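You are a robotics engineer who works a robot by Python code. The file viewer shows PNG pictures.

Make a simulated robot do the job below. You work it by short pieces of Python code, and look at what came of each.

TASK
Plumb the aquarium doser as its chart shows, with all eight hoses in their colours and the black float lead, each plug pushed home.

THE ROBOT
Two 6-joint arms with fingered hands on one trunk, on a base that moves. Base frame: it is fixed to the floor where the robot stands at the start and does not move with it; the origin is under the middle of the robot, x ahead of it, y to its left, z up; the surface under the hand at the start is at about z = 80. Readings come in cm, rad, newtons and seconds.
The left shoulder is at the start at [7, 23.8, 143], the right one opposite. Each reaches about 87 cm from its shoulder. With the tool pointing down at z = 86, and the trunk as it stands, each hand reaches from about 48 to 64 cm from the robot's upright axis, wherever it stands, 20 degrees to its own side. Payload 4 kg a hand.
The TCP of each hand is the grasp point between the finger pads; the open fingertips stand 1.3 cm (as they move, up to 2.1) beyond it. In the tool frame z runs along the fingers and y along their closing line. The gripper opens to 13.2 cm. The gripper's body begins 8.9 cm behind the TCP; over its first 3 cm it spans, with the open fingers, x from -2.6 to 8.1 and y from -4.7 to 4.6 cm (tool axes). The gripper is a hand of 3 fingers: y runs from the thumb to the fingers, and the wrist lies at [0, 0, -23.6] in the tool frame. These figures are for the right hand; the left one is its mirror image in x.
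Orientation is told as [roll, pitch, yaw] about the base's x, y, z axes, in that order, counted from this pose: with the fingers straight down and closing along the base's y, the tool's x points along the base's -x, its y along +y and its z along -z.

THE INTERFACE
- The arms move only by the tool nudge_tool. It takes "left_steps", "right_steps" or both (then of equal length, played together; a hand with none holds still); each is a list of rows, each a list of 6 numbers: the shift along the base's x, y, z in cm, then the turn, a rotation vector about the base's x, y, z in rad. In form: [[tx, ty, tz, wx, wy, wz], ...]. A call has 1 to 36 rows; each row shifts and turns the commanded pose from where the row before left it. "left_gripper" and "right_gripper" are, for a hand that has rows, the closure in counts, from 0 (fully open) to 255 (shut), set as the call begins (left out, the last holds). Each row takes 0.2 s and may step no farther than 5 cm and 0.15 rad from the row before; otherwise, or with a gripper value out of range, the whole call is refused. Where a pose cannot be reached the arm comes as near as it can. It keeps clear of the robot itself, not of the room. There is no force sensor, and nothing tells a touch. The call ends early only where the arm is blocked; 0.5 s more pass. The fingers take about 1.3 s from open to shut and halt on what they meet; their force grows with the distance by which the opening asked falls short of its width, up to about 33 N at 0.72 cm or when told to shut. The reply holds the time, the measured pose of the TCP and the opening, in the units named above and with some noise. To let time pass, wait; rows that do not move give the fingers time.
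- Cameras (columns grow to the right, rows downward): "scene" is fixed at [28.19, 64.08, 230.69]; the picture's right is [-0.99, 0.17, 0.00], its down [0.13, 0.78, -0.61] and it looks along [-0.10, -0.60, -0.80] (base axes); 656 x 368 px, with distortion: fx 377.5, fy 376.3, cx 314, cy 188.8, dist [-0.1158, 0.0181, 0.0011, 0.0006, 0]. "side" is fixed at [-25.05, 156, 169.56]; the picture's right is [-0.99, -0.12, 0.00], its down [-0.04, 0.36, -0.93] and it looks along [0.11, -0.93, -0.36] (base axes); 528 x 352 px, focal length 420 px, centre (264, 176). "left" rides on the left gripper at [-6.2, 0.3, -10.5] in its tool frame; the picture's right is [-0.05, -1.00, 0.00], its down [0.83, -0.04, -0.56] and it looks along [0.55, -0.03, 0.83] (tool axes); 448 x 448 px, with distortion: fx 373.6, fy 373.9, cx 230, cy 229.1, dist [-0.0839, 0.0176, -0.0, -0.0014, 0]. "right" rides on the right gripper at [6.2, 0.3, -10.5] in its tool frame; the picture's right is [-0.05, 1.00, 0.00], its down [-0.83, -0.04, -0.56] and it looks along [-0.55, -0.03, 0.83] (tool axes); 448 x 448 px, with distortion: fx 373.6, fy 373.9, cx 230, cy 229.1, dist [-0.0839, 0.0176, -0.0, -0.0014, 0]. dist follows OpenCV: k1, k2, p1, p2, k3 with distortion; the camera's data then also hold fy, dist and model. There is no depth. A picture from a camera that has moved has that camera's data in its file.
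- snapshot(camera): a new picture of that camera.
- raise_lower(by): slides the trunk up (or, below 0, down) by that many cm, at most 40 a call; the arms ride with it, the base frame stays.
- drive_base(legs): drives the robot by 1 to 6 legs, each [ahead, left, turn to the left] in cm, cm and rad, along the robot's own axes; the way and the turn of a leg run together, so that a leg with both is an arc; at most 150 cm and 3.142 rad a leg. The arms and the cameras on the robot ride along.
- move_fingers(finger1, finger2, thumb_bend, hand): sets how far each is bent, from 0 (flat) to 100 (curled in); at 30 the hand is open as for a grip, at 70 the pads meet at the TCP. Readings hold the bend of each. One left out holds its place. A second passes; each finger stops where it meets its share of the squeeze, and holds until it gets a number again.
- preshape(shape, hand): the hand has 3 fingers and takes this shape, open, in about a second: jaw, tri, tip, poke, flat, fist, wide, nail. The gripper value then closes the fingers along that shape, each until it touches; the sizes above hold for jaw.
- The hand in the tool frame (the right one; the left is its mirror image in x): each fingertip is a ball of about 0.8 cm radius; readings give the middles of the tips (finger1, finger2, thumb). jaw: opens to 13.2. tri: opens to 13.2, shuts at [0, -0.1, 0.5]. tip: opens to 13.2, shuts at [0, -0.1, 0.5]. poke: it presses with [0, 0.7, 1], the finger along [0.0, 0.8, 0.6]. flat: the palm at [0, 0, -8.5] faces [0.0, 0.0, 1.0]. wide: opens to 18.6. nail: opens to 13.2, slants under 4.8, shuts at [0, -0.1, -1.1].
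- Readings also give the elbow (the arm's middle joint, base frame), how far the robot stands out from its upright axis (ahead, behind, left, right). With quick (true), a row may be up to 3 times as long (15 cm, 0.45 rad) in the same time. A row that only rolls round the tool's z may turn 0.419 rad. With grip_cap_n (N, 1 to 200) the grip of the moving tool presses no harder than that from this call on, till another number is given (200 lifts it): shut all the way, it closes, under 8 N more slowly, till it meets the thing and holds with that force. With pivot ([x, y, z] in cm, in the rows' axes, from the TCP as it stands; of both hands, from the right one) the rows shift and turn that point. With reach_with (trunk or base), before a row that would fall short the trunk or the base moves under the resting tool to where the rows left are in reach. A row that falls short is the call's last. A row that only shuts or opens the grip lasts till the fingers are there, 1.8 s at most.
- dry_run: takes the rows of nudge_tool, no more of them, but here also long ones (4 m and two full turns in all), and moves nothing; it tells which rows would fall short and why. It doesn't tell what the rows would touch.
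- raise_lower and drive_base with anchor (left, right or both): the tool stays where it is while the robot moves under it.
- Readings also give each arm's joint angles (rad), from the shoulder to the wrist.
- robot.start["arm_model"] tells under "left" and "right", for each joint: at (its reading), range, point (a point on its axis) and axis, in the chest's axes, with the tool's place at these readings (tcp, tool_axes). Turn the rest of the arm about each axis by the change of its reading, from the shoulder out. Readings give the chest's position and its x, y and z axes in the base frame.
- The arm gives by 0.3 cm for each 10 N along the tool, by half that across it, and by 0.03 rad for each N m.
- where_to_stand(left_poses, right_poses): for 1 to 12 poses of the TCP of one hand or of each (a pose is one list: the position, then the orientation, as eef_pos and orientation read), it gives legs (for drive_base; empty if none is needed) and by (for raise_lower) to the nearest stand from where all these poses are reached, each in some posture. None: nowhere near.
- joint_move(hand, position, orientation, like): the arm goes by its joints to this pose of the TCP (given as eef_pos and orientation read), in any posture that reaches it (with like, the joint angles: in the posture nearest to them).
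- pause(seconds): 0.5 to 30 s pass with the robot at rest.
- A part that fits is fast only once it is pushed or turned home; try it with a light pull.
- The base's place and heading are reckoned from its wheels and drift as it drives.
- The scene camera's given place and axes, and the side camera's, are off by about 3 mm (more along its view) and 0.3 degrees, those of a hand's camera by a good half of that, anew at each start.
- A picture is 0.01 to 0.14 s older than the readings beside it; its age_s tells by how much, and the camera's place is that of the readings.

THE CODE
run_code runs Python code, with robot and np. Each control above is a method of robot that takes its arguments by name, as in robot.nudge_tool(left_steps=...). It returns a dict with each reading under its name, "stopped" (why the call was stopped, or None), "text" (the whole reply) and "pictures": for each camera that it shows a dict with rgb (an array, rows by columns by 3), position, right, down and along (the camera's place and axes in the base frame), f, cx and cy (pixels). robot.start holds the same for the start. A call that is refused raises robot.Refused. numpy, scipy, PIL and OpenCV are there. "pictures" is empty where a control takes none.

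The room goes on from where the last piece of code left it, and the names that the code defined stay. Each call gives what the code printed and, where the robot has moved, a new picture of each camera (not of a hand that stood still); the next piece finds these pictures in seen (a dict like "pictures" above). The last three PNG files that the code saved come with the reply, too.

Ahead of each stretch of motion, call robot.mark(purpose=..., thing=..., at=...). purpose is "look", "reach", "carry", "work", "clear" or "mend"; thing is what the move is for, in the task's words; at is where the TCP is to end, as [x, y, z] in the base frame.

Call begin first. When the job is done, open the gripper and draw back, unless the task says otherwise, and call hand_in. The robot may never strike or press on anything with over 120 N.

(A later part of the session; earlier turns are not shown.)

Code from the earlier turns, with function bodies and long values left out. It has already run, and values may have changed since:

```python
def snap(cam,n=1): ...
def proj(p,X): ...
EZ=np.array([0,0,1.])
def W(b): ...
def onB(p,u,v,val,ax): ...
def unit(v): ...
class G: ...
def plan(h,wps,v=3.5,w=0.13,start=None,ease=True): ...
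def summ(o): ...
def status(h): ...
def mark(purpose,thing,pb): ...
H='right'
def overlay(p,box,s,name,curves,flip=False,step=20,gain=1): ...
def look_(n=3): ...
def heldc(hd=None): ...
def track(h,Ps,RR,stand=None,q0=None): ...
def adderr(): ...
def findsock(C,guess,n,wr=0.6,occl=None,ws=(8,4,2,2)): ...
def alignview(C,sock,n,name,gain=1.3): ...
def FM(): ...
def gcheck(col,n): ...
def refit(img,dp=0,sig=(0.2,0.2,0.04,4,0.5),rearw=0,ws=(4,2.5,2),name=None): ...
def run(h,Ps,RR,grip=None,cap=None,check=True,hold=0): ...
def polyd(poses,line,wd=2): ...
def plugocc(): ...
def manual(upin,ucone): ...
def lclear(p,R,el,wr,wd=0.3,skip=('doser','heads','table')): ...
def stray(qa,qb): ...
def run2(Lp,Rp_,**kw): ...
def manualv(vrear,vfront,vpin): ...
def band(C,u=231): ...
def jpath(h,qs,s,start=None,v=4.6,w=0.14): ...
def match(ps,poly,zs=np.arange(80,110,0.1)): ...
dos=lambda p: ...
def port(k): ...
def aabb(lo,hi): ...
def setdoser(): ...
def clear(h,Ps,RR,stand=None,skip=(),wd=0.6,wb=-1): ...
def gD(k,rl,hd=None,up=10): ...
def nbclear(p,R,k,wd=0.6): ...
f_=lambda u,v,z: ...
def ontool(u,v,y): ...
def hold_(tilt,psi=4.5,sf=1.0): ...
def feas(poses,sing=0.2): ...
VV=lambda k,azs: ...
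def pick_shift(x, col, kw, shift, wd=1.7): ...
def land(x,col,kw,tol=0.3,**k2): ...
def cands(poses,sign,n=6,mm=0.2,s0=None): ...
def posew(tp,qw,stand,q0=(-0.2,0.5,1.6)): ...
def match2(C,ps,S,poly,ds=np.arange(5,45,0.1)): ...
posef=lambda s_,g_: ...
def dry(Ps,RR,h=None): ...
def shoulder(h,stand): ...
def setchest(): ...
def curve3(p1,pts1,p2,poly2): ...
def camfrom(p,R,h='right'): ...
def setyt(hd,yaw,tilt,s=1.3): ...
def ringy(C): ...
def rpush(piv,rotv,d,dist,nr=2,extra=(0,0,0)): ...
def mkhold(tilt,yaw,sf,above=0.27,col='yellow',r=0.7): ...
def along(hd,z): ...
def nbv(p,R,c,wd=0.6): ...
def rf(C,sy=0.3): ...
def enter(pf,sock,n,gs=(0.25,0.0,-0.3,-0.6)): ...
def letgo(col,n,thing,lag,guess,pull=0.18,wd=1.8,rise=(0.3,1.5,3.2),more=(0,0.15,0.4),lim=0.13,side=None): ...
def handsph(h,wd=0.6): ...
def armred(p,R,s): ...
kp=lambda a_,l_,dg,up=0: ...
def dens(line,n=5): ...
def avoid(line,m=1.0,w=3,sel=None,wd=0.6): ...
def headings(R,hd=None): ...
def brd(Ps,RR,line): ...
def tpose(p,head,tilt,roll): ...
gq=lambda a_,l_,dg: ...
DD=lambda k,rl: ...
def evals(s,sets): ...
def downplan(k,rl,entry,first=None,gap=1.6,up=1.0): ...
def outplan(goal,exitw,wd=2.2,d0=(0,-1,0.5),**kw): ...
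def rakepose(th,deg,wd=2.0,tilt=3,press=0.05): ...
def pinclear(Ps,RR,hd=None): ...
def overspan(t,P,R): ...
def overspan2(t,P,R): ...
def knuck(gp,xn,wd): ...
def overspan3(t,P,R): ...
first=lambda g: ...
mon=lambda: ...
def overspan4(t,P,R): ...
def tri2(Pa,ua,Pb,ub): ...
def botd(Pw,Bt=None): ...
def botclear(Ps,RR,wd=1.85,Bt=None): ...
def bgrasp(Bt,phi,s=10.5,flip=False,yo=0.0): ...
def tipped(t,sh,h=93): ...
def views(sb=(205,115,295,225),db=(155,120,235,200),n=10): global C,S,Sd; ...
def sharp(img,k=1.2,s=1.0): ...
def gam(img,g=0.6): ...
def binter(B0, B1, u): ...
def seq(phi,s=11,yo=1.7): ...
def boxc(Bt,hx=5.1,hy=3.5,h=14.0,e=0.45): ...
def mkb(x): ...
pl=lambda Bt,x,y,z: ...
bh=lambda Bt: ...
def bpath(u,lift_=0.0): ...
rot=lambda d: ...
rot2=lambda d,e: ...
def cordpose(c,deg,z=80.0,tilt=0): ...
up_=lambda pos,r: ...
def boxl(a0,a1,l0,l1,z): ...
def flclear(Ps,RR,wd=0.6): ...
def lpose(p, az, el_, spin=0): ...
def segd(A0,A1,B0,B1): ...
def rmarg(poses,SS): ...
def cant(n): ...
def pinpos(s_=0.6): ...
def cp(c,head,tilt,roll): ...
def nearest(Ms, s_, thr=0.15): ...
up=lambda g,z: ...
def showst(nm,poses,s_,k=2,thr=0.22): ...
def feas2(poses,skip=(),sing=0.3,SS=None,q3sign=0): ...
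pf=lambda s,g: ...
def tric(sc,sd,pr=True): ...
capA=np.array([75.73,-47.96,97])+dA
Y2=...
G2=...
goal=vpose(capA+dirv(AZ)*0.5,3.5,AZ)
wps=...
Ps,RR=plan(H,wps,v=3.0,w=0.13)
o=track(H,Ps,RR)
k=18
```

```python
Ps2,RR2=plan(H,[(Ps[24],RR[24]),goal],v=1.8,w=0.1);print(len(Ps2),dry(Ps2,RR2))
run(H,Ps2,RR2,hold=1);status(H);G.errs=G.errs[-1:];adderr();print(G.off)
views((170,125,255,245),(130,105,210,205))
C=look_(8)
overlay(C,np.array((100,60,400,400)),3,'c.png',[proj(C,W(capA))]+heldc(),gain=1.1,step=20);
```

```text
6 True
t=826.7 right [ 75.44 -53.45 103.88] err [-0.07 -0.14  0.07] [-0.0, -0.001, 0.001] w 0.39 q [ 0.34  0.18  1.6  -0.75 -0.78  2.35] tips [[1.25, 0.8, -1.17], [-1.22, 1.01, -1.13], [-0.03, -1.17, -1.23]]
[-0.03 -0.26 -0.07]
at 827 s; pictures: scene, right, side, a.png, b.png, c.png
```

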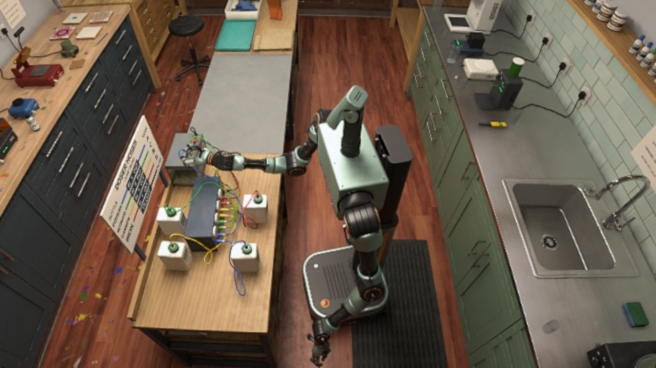

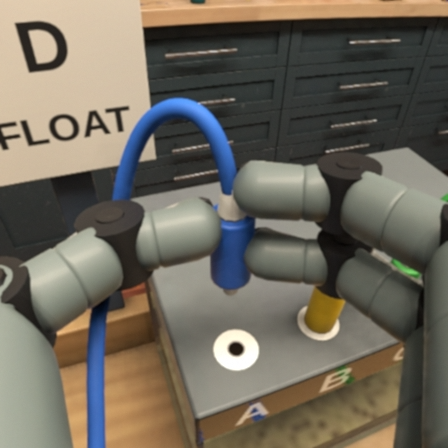

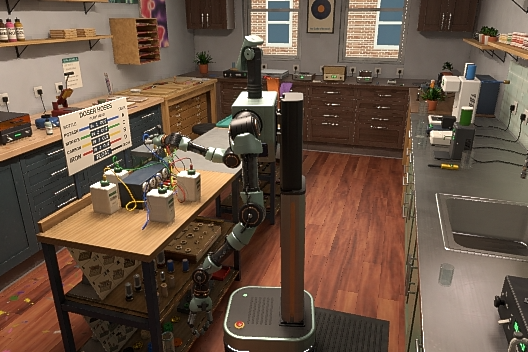

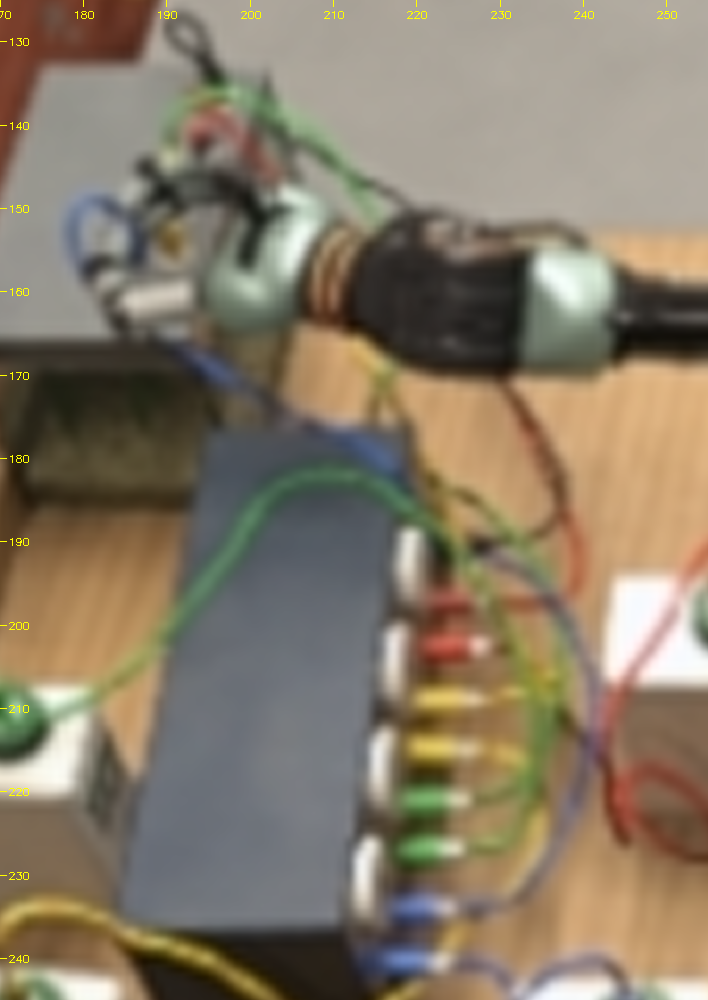

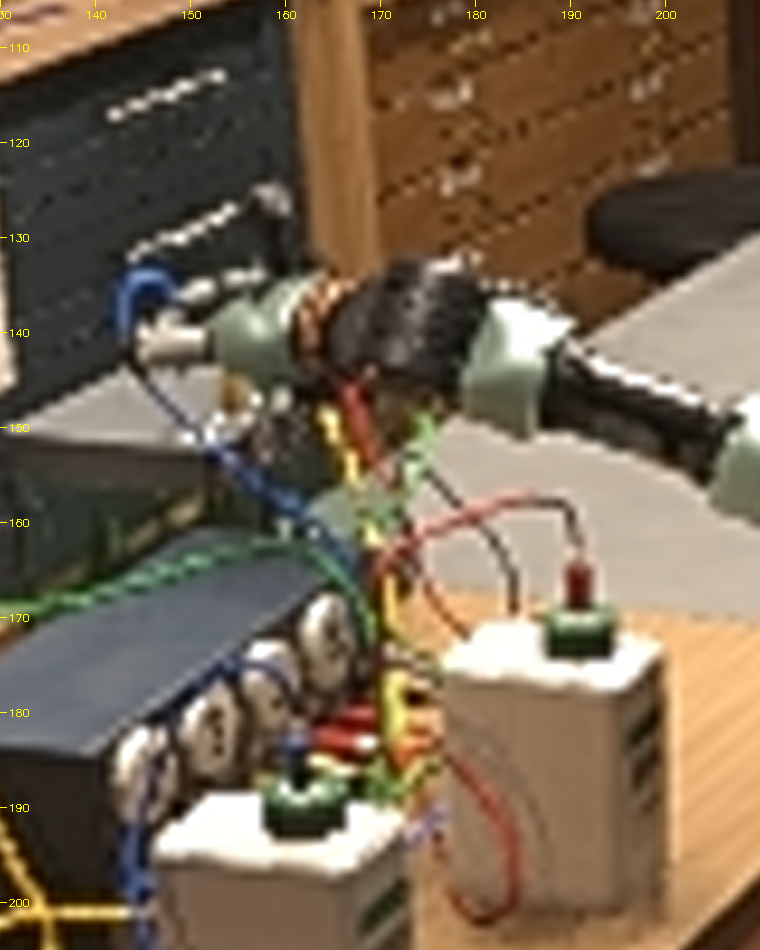

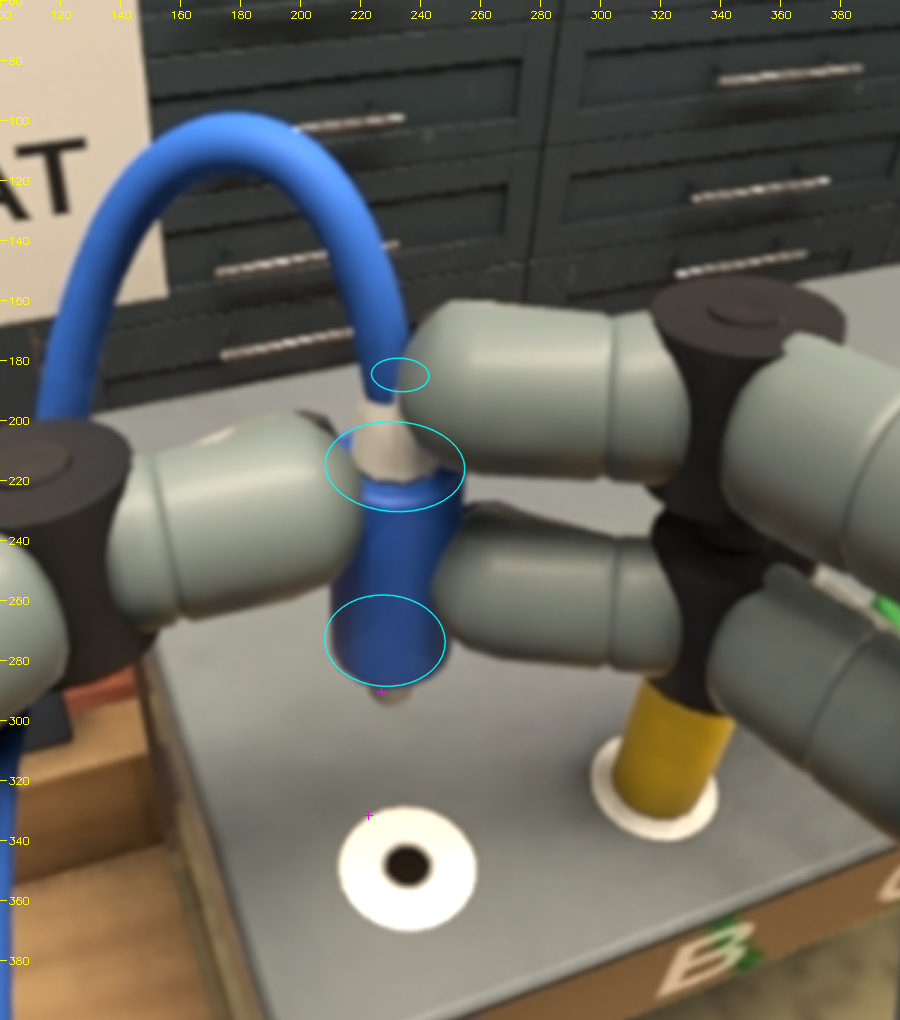

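```python
gA=onB(C,235.8,348.3,97,2);print(gA)
sock,E=findsock(C,gA,EZ,wr=0.7,occl=plugocc(),ws=(12,6,3,2));print(sock)
refit(C,dp=2,sig=(0.3,0.2,0.02,2,0.05),ws=(6,3,2))
rf(C)
refit(C,dp=-2.4,sig=(0.3,0.1,0.02,0.3,0.05),ws=(4,2))
manual(230,231.5)
print(G.hold)
overlay(C,np.array((190,170,280,310)),7,'a.png',heldc(),gain=1.5,step=10);
overlay(C,np.array((190,170,280,310)),7,'b.png',[],gain=1.7,step=10);
```

```text
[ 74.25 -53.43  97.  ]
ring [ 74.24 -53.42  97.     0.98] by radius [ 74.22 -53.41  97.05] res 0.04 n 48
[ 74.23 -53.41  97.03]
refit [ 0.01  0.07 -0.    1.01 -0.   -0.02] rms 0.16 n 22 sh [-2.3  -0.23 -0.59] d [-0.99 -0.07  0.11]
refit2 [-0.03 -0.   -0.   -0.01] dpitch 1.4 res 0.02 sh [-2.27 -0.23 -0.63]
tips s [3.62 1.18 2.21] above [0.24 0.41 0.4 ] yaw 4.2 tilt 5.0
refit [ 0.05  0.   -0.    0.06  0.   -0.01] rms 0.16 n 22 sh [-2.31 -0.24 -0.56] d [-0.99 -0.07  0.13]
manual [0.   0.01]
tips s [3.66 1.22 2.29] above [0.14 0.42 0.37] yaw 3.4 tilt 7.4
{'sh': array([-2.31, -0.23, -0.56]), 'd': array([-0.99, -0.06,  0.13]), 'n': array([-0.13,  0.  , -0.99]), 'r': 0.7, 'pin': 1.0, 'col': 'blue', 'L': 2.64}
at 827 s; pictures: a.png, b.png
```

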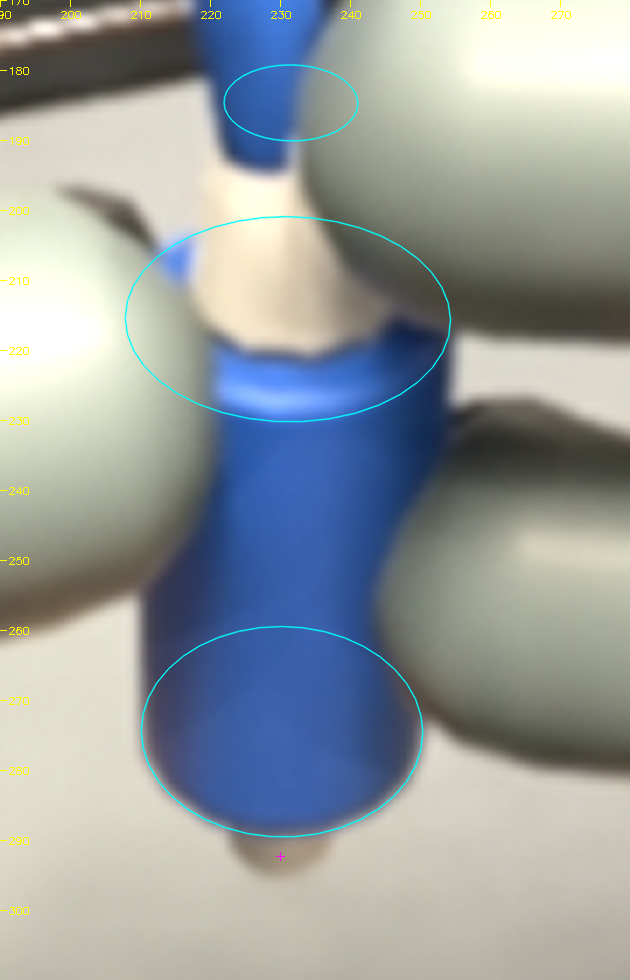

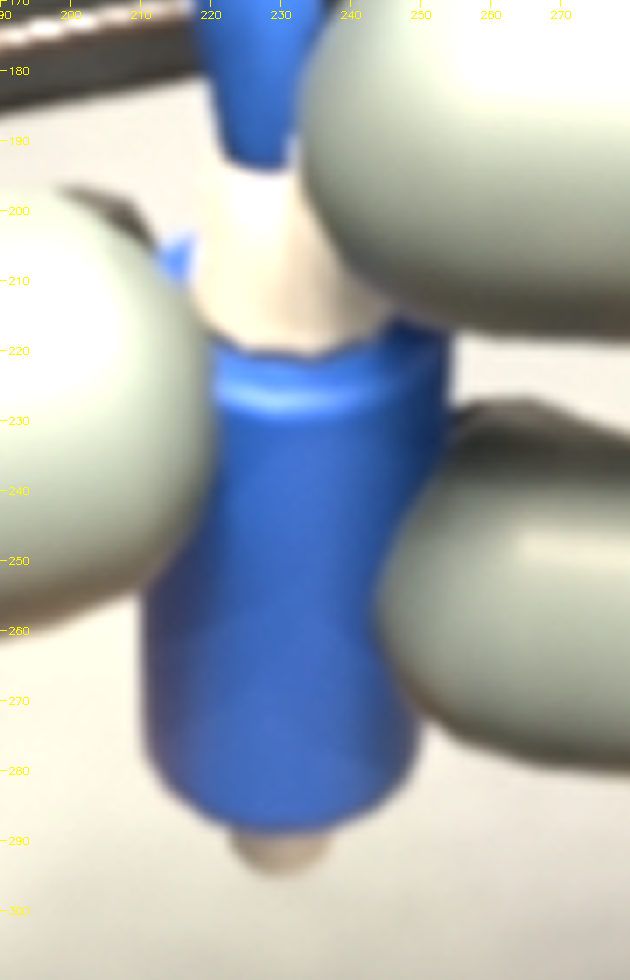

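```python
print('B',onB(C,318,322,97,2))
Y2o=Y2+np.r_[(sock-capA)[:2],0]
g1=pf(sock,1.6);g0=pf(sock,0.5)
print(polyd([g0,pf(sock,-1)],Y2o,0.6),polyd([g0,pf(sock,-1)],Y2o,2.0),clear(H,[pf(sock,-1)[0]],[g0[1]],skip=('sp1','sp2')))
Ps,RR=plan(H,[g1,g0],v=1.0)
print(len(Ps),dry(Ps,RR))
mark('carry','blue hose plug to tank A',g0[0])
run(H,Ps,RR,hold=1);status(H);adderr()
C=look_(8)
sock2,E=findsock(C,sock,EZ,wr=0.7,occl=plugocc(),ws=(12,6,3,2));print(sock2)
alignview(C,sock2,EZ,'a.png');
```

```text
B [ 73.9  -57.47  97.  ]
[1.9 1.9] [1.6 1.6] {'pB': (-0.4, 0, 8), 'tank': (0.5, 0, 1), 'rD': (3.4, 0, 9), 'pI': (3.6, 0, 46), 'doser': (3.59, 0, 27)}
5 True
t=828.1 right [ 75.   -53.96 100.54] err [ 0.01 -0.35 -0.29] [-0.005, -0.004, 0.007] w 0.39 q [ 0.29  0.19  1.55 -0.85 -0.7   2.51] tips [[1.25, 0.8, -1.17], [-1.22, 1.01, -1.13], [-0.03, -1.17, -1.23]]
ring [ 74.44 -53.33  97.03   0.98] by radius [ 74.43 -53.32  97.05] res 0.04 n 35
[ 74.43 -53.33  97.05]
gap 0.41 miss [-0.19 -0.12  0.  ]
at 828 s; pictures: scene, right, side, a.png
```

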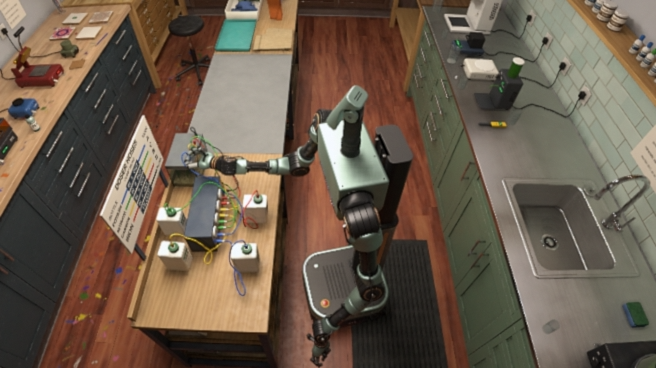

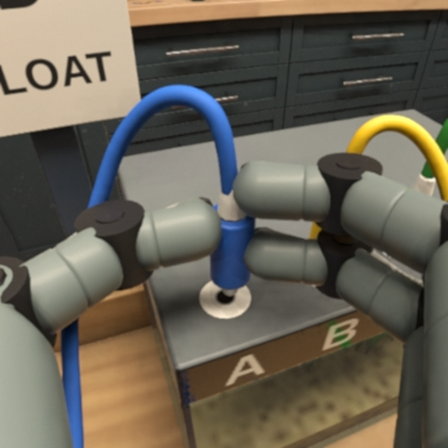

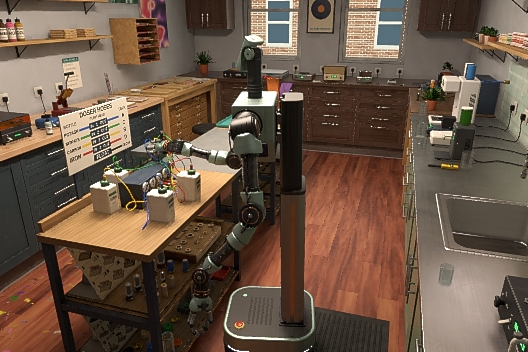

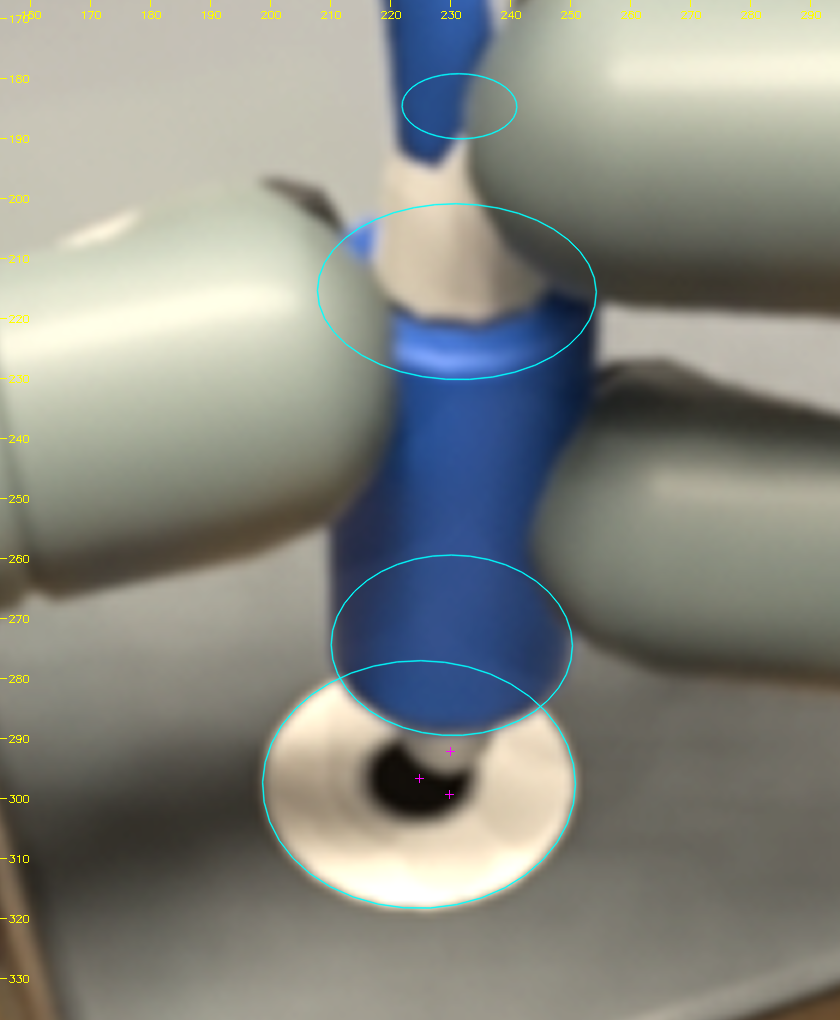

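```python
refit(C,dp=1.0,sig=(0.3,0.1,0.02,0.3,0.05),ws=(4,2));manual(229.6,231.3)
sock=sock2
mark('work','blue hose plug into tank A',pf(sock,-1.0)[0])
gs=[pf(sock,g) for g in (0.3,0.15)]
run(H,np.array([g[0] for g in gs]),np.array([g[1] for g in gs]),hold=1);status(H)
C=look_(8)
sock2,E=findsock(C,sock,EZ,wr=0.7,occl=plugocc(),ws=(8,4,3,2));print(sock2)
alignview(C,sock2,EZ,'a.png');
```

```text
refit [-0.03  0.   -0.   -0.27 -0.   -0.01] rms 0.25 n 21 sh [-2.28 -0.23 -0.59] d [-0.99 -0.06  0.11]
manual [-0.02  0.  ]
tips s [3.63 1.18 2.24] above [0.18 0.42 0.38] yaw 3.5 tilt 6.4
t=828.9 right [ 75.19 -53.7  100.35] err [ 0.02 -0.2  -0.19] [-0.004, -0.002, -0.001] w 0.39 q [ 0.29  0.18  1.53 -0.9  -0.68  2.54] tips [[1.25, 0.8, -1.17], [-1.22, 1.01, -1.13], [-0.03, -1.17, -1.23]]
ring [ 74.36 -53.4   97.05   0.98] by radius [ 74.37 -53.4   97.03] res 0.05 n 35
[ 74.37 -53.4   97.04]
gap 0.16 miss [0.07 0.08 0.  ]
at 829 s; pictures: scene, right, side, a.png
```

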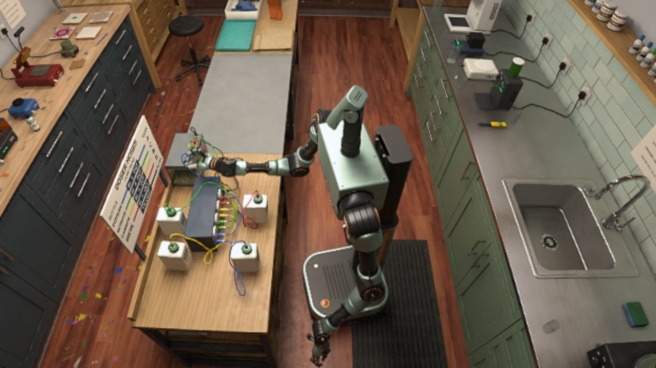

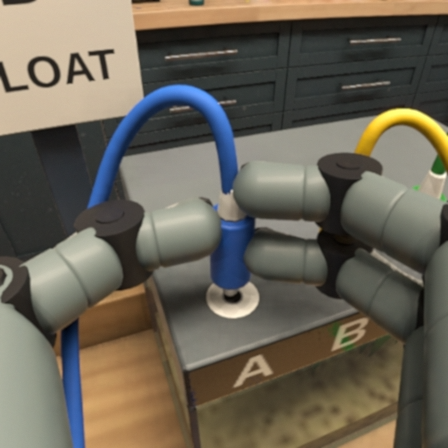

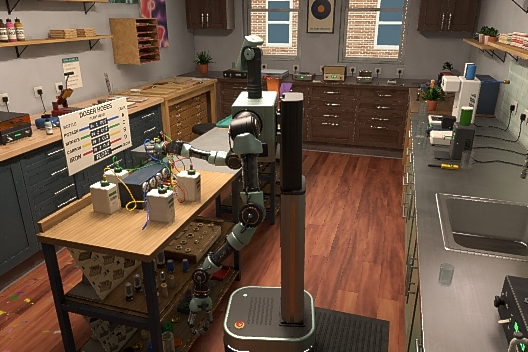

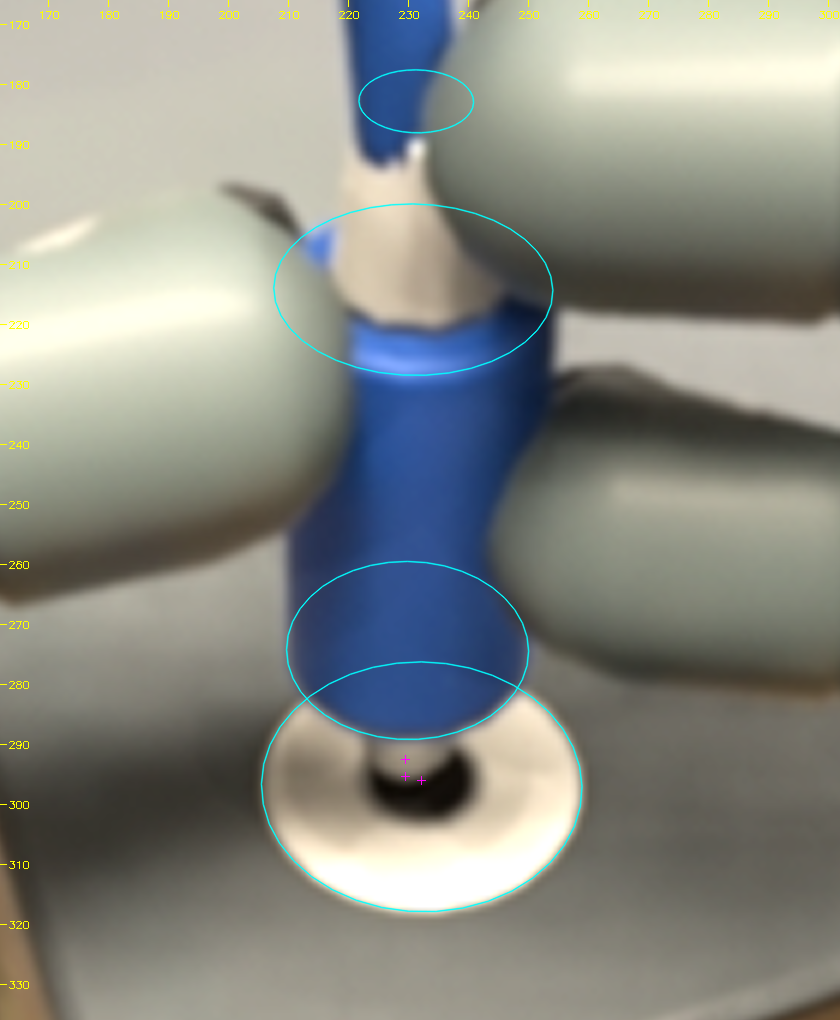

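```python
sock=np.array([74.37,-53.39,97.04])
gs=[pf(sock,g) for g in (0.02,-0.25,-0.6)]
run(H,np.array([g[0] for g in gs]),np.array([g[1] for g in gs]),hold=1);status(H)
C=look_(8)
sock2,E=findsock(C,sock,EZ,wr=0.7,occl=plugocc(),ws=(8,4,3,2));print(sock2)
alignview(C,sock2,EZ,'a.png');
```

```text
t=829.9 right [ 75.14 -53.89  99.79] err [ 0.03 -0.33  0.  ] [-0.004, -0.004, -0.003] w 0.33 q [ 0.29  0.18  1.51 -0.92 -0.67  2.57] tips [[1.25, 0.8, -1.17], [-1.22, 1.01, -1.13], [-0.03, -1.17, -1.23]]
ring [ 74.2  -53.23  97.04   0.96] by radius [ 74.35 -53.3   96.86] res 0.05 n 32
[ 74.3  -53.28  96.91]
gap -0.47 miss [ 0.07 -0.11  0.  ]
at 830 s; pictures: scene, right, side, a.png
```

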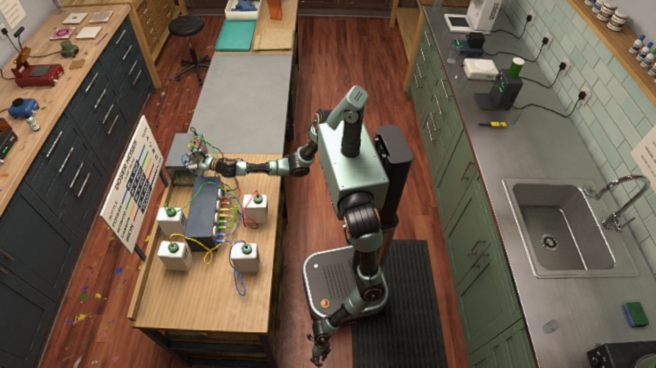

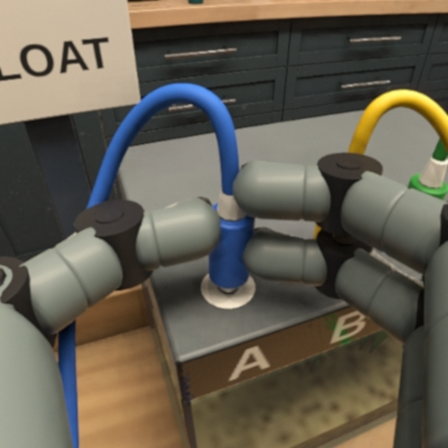

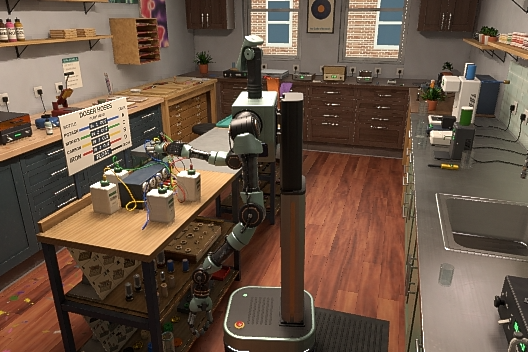

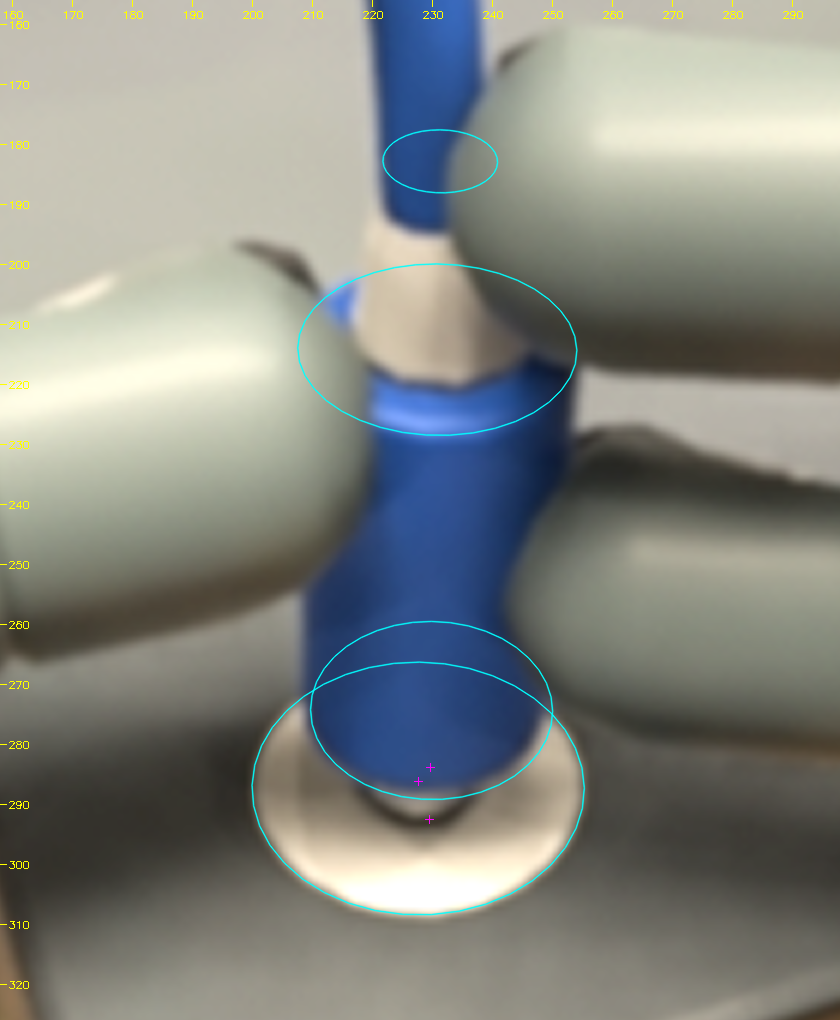

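```python
rpush(sock,[0,0,0],-EZ,0.8,nr=3,extra=(0,0.05,0))
C,x,y=gcheck('blue',EZ)
```

```text
t=831.0 right [ 75.18 -53.81  99.17] err [ 0.07 -0.3   0.18] [-0.006, -0.007, 0.003] w 0.33 q [ 0.29  0.17  1.49 -0.95 -0.65  2.6 ] tips [[1.25, 0.8, -1.17], [-1.16, 1.01, -1.06], [-0.03, -1.17, -1.23]]
refit2 [-0.06 -0.   -0.   -0.86] dpitch 0.7 res 0.01 sh [-2.21 -0.24 -0.62]
tips s [3.57 1.18 2.15] above [0.21 0.34 0.39] yaw 4.4 tilt 5.7
ring [ 74.35 -53.33  96.63   0.98] gap 0.089 lat -0.002 r 0.684 yaw 0.6 rms 0.17
at 831 s; pictures: scene, right, side, a.png
```

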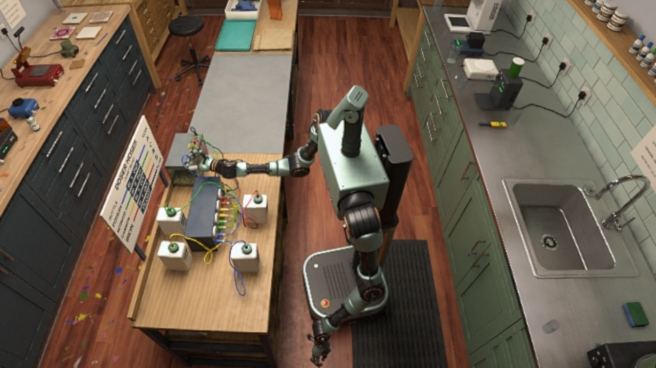

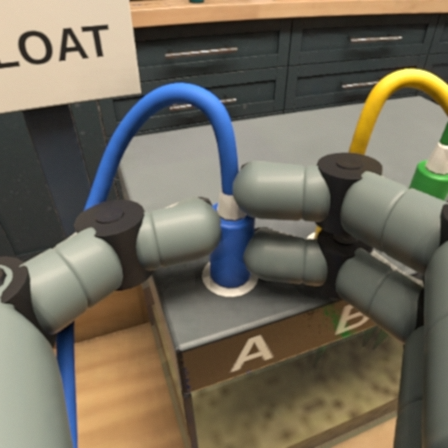

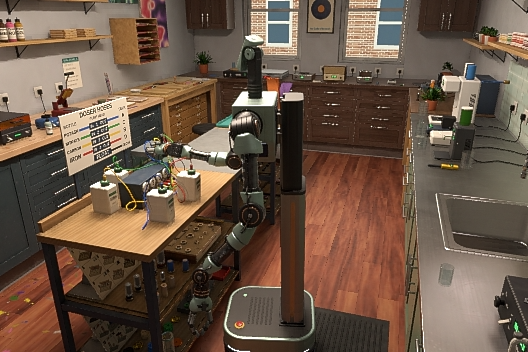

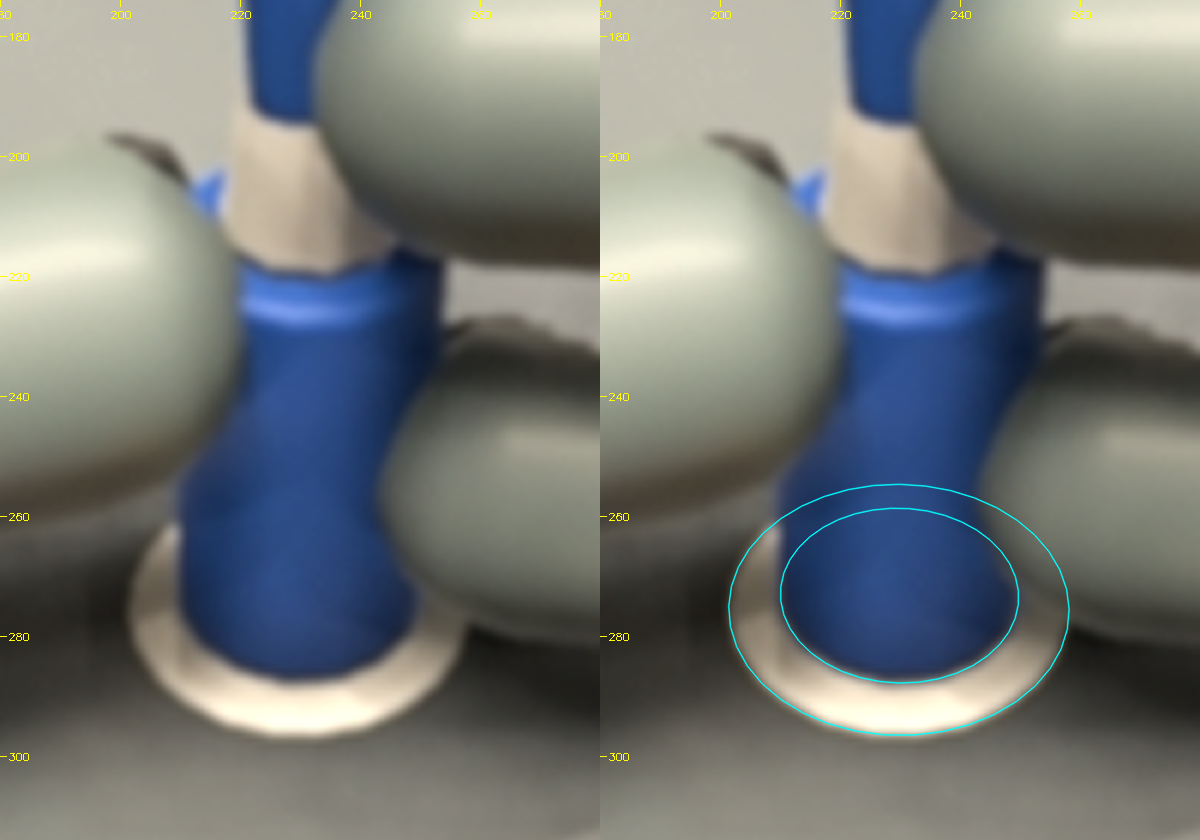

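```python
hd=dict(G.hold);hd['d']=unit(hd['d']+np.array([0,0.008,0.03]));G.hold=hd
print(cant(EZ))
rpush(pinpos(0.4),cant(EZ),-EZ,0.36)
C,x,y=gcheck('blue',EZ)
```

```text
[ 0.    0.02 -0.  ]
t=831.9 right [ 75.12 -53.86  99.07] err [-0.03 -0.35  0.46] [-0.005, -0.01, 0.006] w 0.35 q [ 0.29  0.18  1.49 -0.93 -0.66  2.58] tips [[1.25, 0.8, -1.17], [-1.16, 1.01, -1.06], [-0.03, -1.17, -1.23]]
refit2 [-0.07  0.01 -0.   -0.12] dpitch 0.6 res 0.00 sh [-2.14 -0.23 -0.64]
tips s [3.49 1.11 2.09] above [0.12 0.3  0.33] yaw 4.0 tilt 6.8
ring [ 74.4  -53.37  96.34   0.99] gap 0.009 lat 0.005 r 0.684 yaw -0.1 rms 0.13
at 832 s; pictures: scene, side, a.png
```

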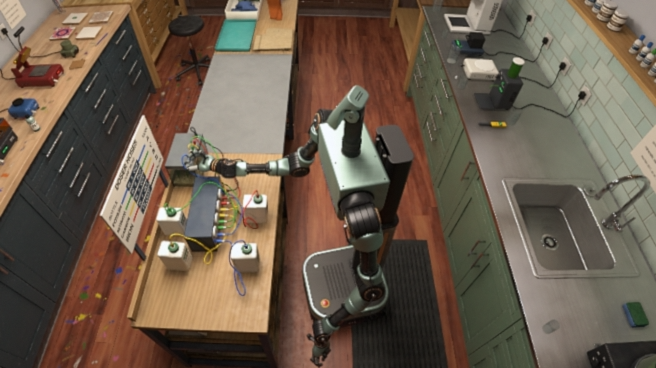

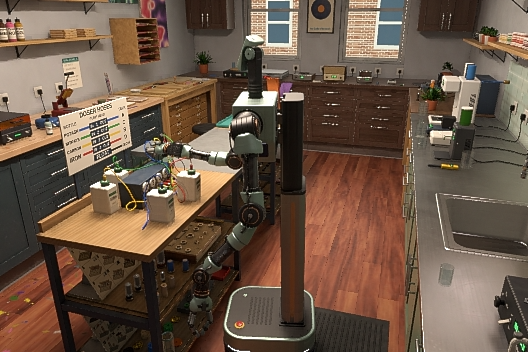

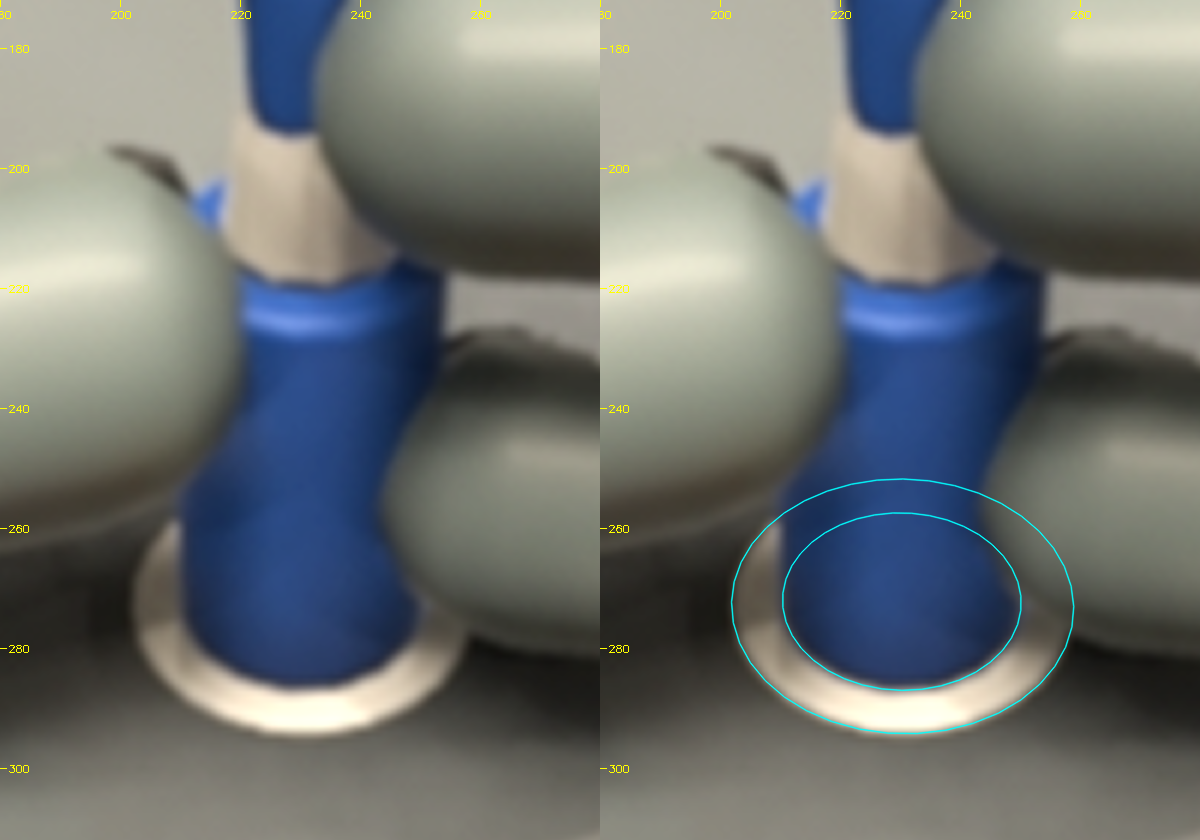

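```python
C=letgo('blue',EZ,'blue hose plug in tank A',0.58,np.r_[x[:2],96.92],pull=0.15,wd=2.0,rise=(0.3,1.5,3.2),more=(0.05,0.4,1.0))
Sd=snap('side',10); overlay(Sd,np.array((130,115,210,205)),10,'b.png',[],step=10);
```

```text
t=832.6 right [ 75.11 -53.88  99.09] err [-0.05 -0.37 -0.25] [-0.001, -0.001, 0.005] w 0.31 q [ 0.29  0.18  1.51 -0.9  -0.67  2.55] tips [[1.25, 0.8, -1.17], [-1.16, 1.01, -1.06], [-0.03, -1.17, -1.23]]
refit2 [ 0.01 -0.03 -0.   -0.26] dpitch -0.4 res -0.00 sh [-2.15 -0.25 -0.63]
tips s [3.51 1.12 2.1 ] above [0.11 0.3  0.33] yaw 4.3 tilt 7.1
ring [ 74.42 -53.34  97.06   0.98] gap 0.017 lat 0.000 r 0.687 yaw 0.3 rms 0.13
t=834.6 right [ 72.33 -52.37 100.57] err [ 0.04 -0.23 -0.09] [-0.002, -0.002, 0.003] w 2.12 q [ 0.21  0.15  1.66 -0.87 -0.73  2.47] tips [[1.21, 1.76, -1.19], [-1.3, 1.8, -1.12], [0.02, -1.87, -1.2]]
ring [ 74.55 -53.45  96.92   0.99] gap 0.039 lat 0.008 r 0.682 yaw -1.1 rms 0.10
at 835 s; pictures: scene, right, side, a.png, b.png
```

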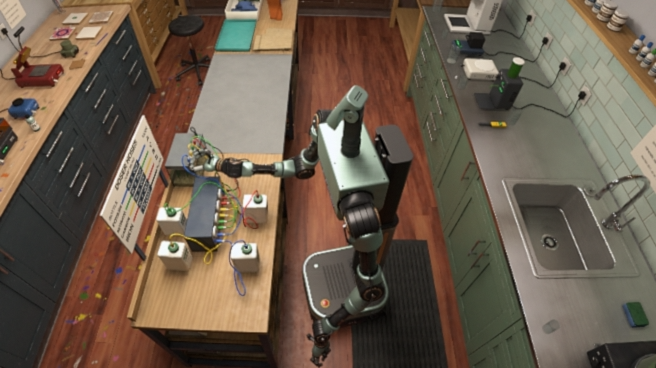

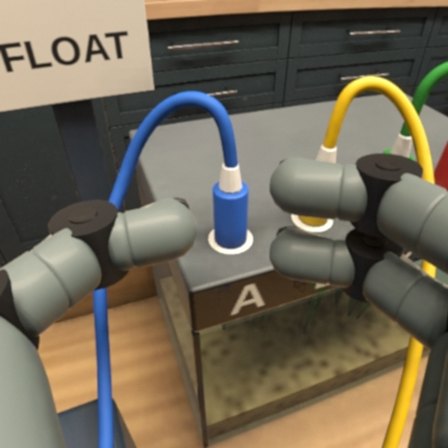

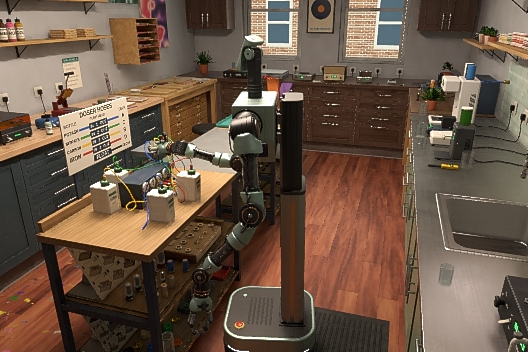

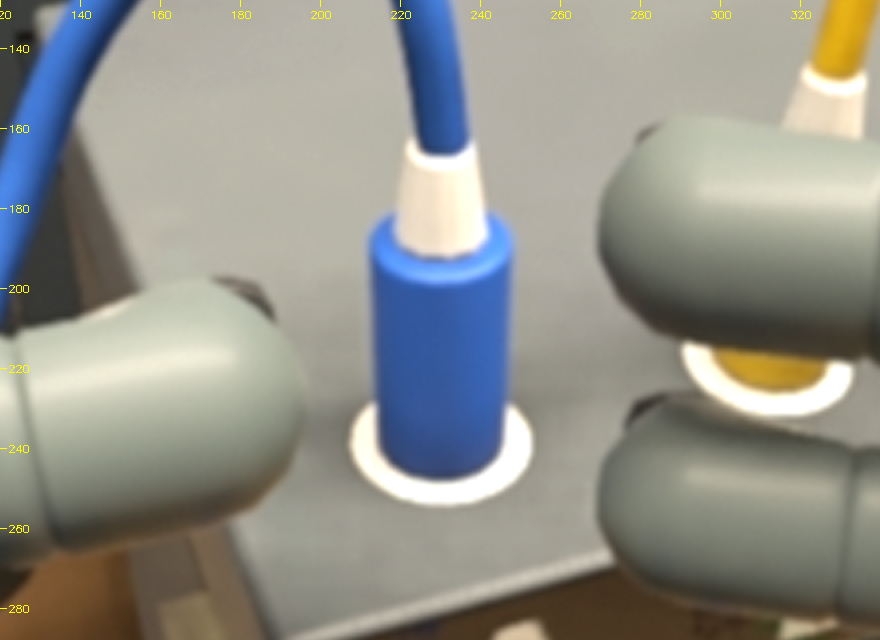

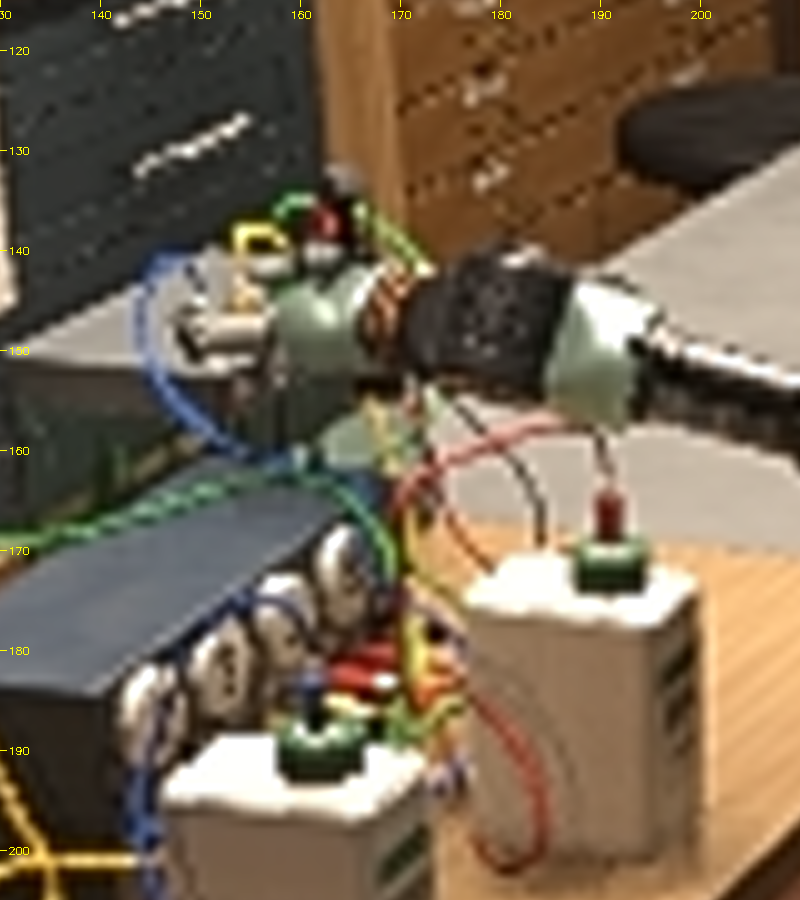

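```python
p0,R0=G.cmd[H]
P1=tpose((63.5,-49,109),-208,-70,0)
Ps,RR=plan(H,[(p0+[-2.6,1.2,2.6],R0),P1],v=2.5)
o=track(H,Ps,RR);print(len(Ps),summ(o),max(x_[0][1] for x_ in o));print(clear(H,Ps,RR,wd=2.0,skip=('sp1','sp2')))
print(polyd(list(zip(Ps,RR)),Y2o,2),polyd(list(zip(Ps,RR)),Y2o,13),polyd(list(zip(Ps,RR)),G2,13))
c=camfrom(*P1)
for i in range(5): print(proj(c,W(np.array([74.4-0.33*i,-53.4-4.05*i,97]))))
print(dry(Ps,RR))
```

```text
7 rows 7 minmargin 0.37@6 maxstep 0.11 endq [ 0.21 -0.01  2.14 -0.63 -1.26  2.04] elbowz 97 0.12612078937977764
{'pI': (-0.1, 1, 29), 'pB': (1.6, 0, 4)}
[ 4.3  6.   7.8  9.8 11.7 13.6 14.4] [ 2.8  4.8  6.9  9.  11.1 13.2 14.2] [ 1.8  3.4  5.2  7.2  9.2 11.1 12. ]
[220.67 190.48]
[267.46 173.42]
[311.23 157.56]
[351.98 142.89]
[389.78 129.35]
True
at 835 s; pictures: scene, side
```

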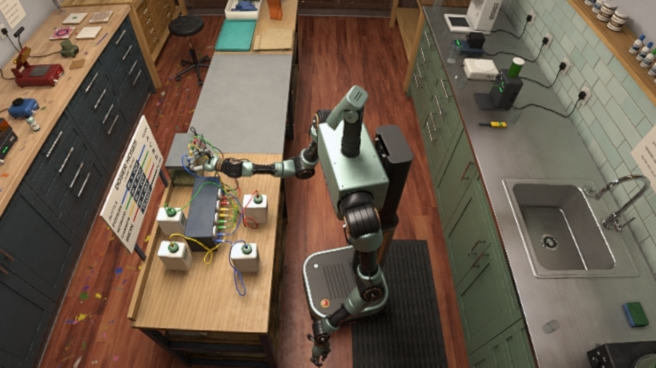

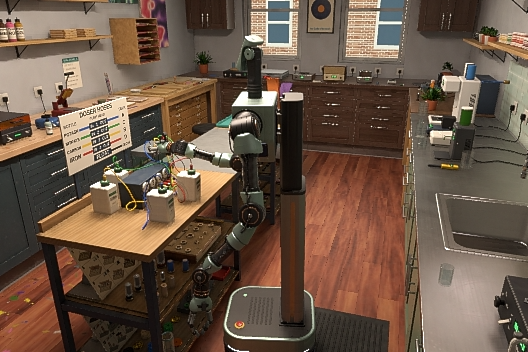

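```python
P1=tpose((64,-50.5,109),-206,-68,0)
Ps,RR=plan(H,[(p0+[-1.6,0.3,3.2],tpose((0,0,0),-201,-79,0)[1]),P1],v=2.5)
o=track(H,Ps,RR);print(len(Ps),summ(o),max(x_[0][1] for x_ in o));cl=clear(H,Ps,RR,wd=2.0,skip=('sp1','sp2'));print(cl)
print(polyd(list(zip(Ps,RR)),Y2o,2),polyd(list(zip(Ps,RR)),Y2o,13))
if cl.get('pI',(9,))[0]>1.0 and dry(Ps,RR):
    mark('clear','blue hose plug in tank A',P1[0])
    run(H,Ps[:3],RR[:3]);run(H,Ps[3:],RR[3:],grip=0);status(H)
    C=look_(12);overlay(C,np.array((120,60,448,280)),3.6,'a.png',[],gain=1.2,step=20)
```

```text
6 rows 6 minmargin 0.37@5 maxstep 0.18 endq [ 0.23  0.13  2.15 -0.49 -1.33  2.06] elbowz 98 0.20860333081449664
{'pB': (1.0, 0, 4), 'pI': (1.8, 0, 29)}
[ 4.   5.3  7.4  9.7 12.1 13.2] [ 2.5  4.2  6.6  9.2 12.  13.3]
t=836.9 right [ 64.1  -50.83 108.91] err [ 0.1  -0.33 -0.09] [-0.003, -0.008, 0.001] w 12.45 q [ 0.22  0.15  2.15 -0.48 -1.33  2.08] tips [[1.14, 7.26, 0.65], [-1.24, 7.39, 0.59], [0.0, -7.31, 0.48]]
at 837 s; pictures: scene, right, side, a.png
```

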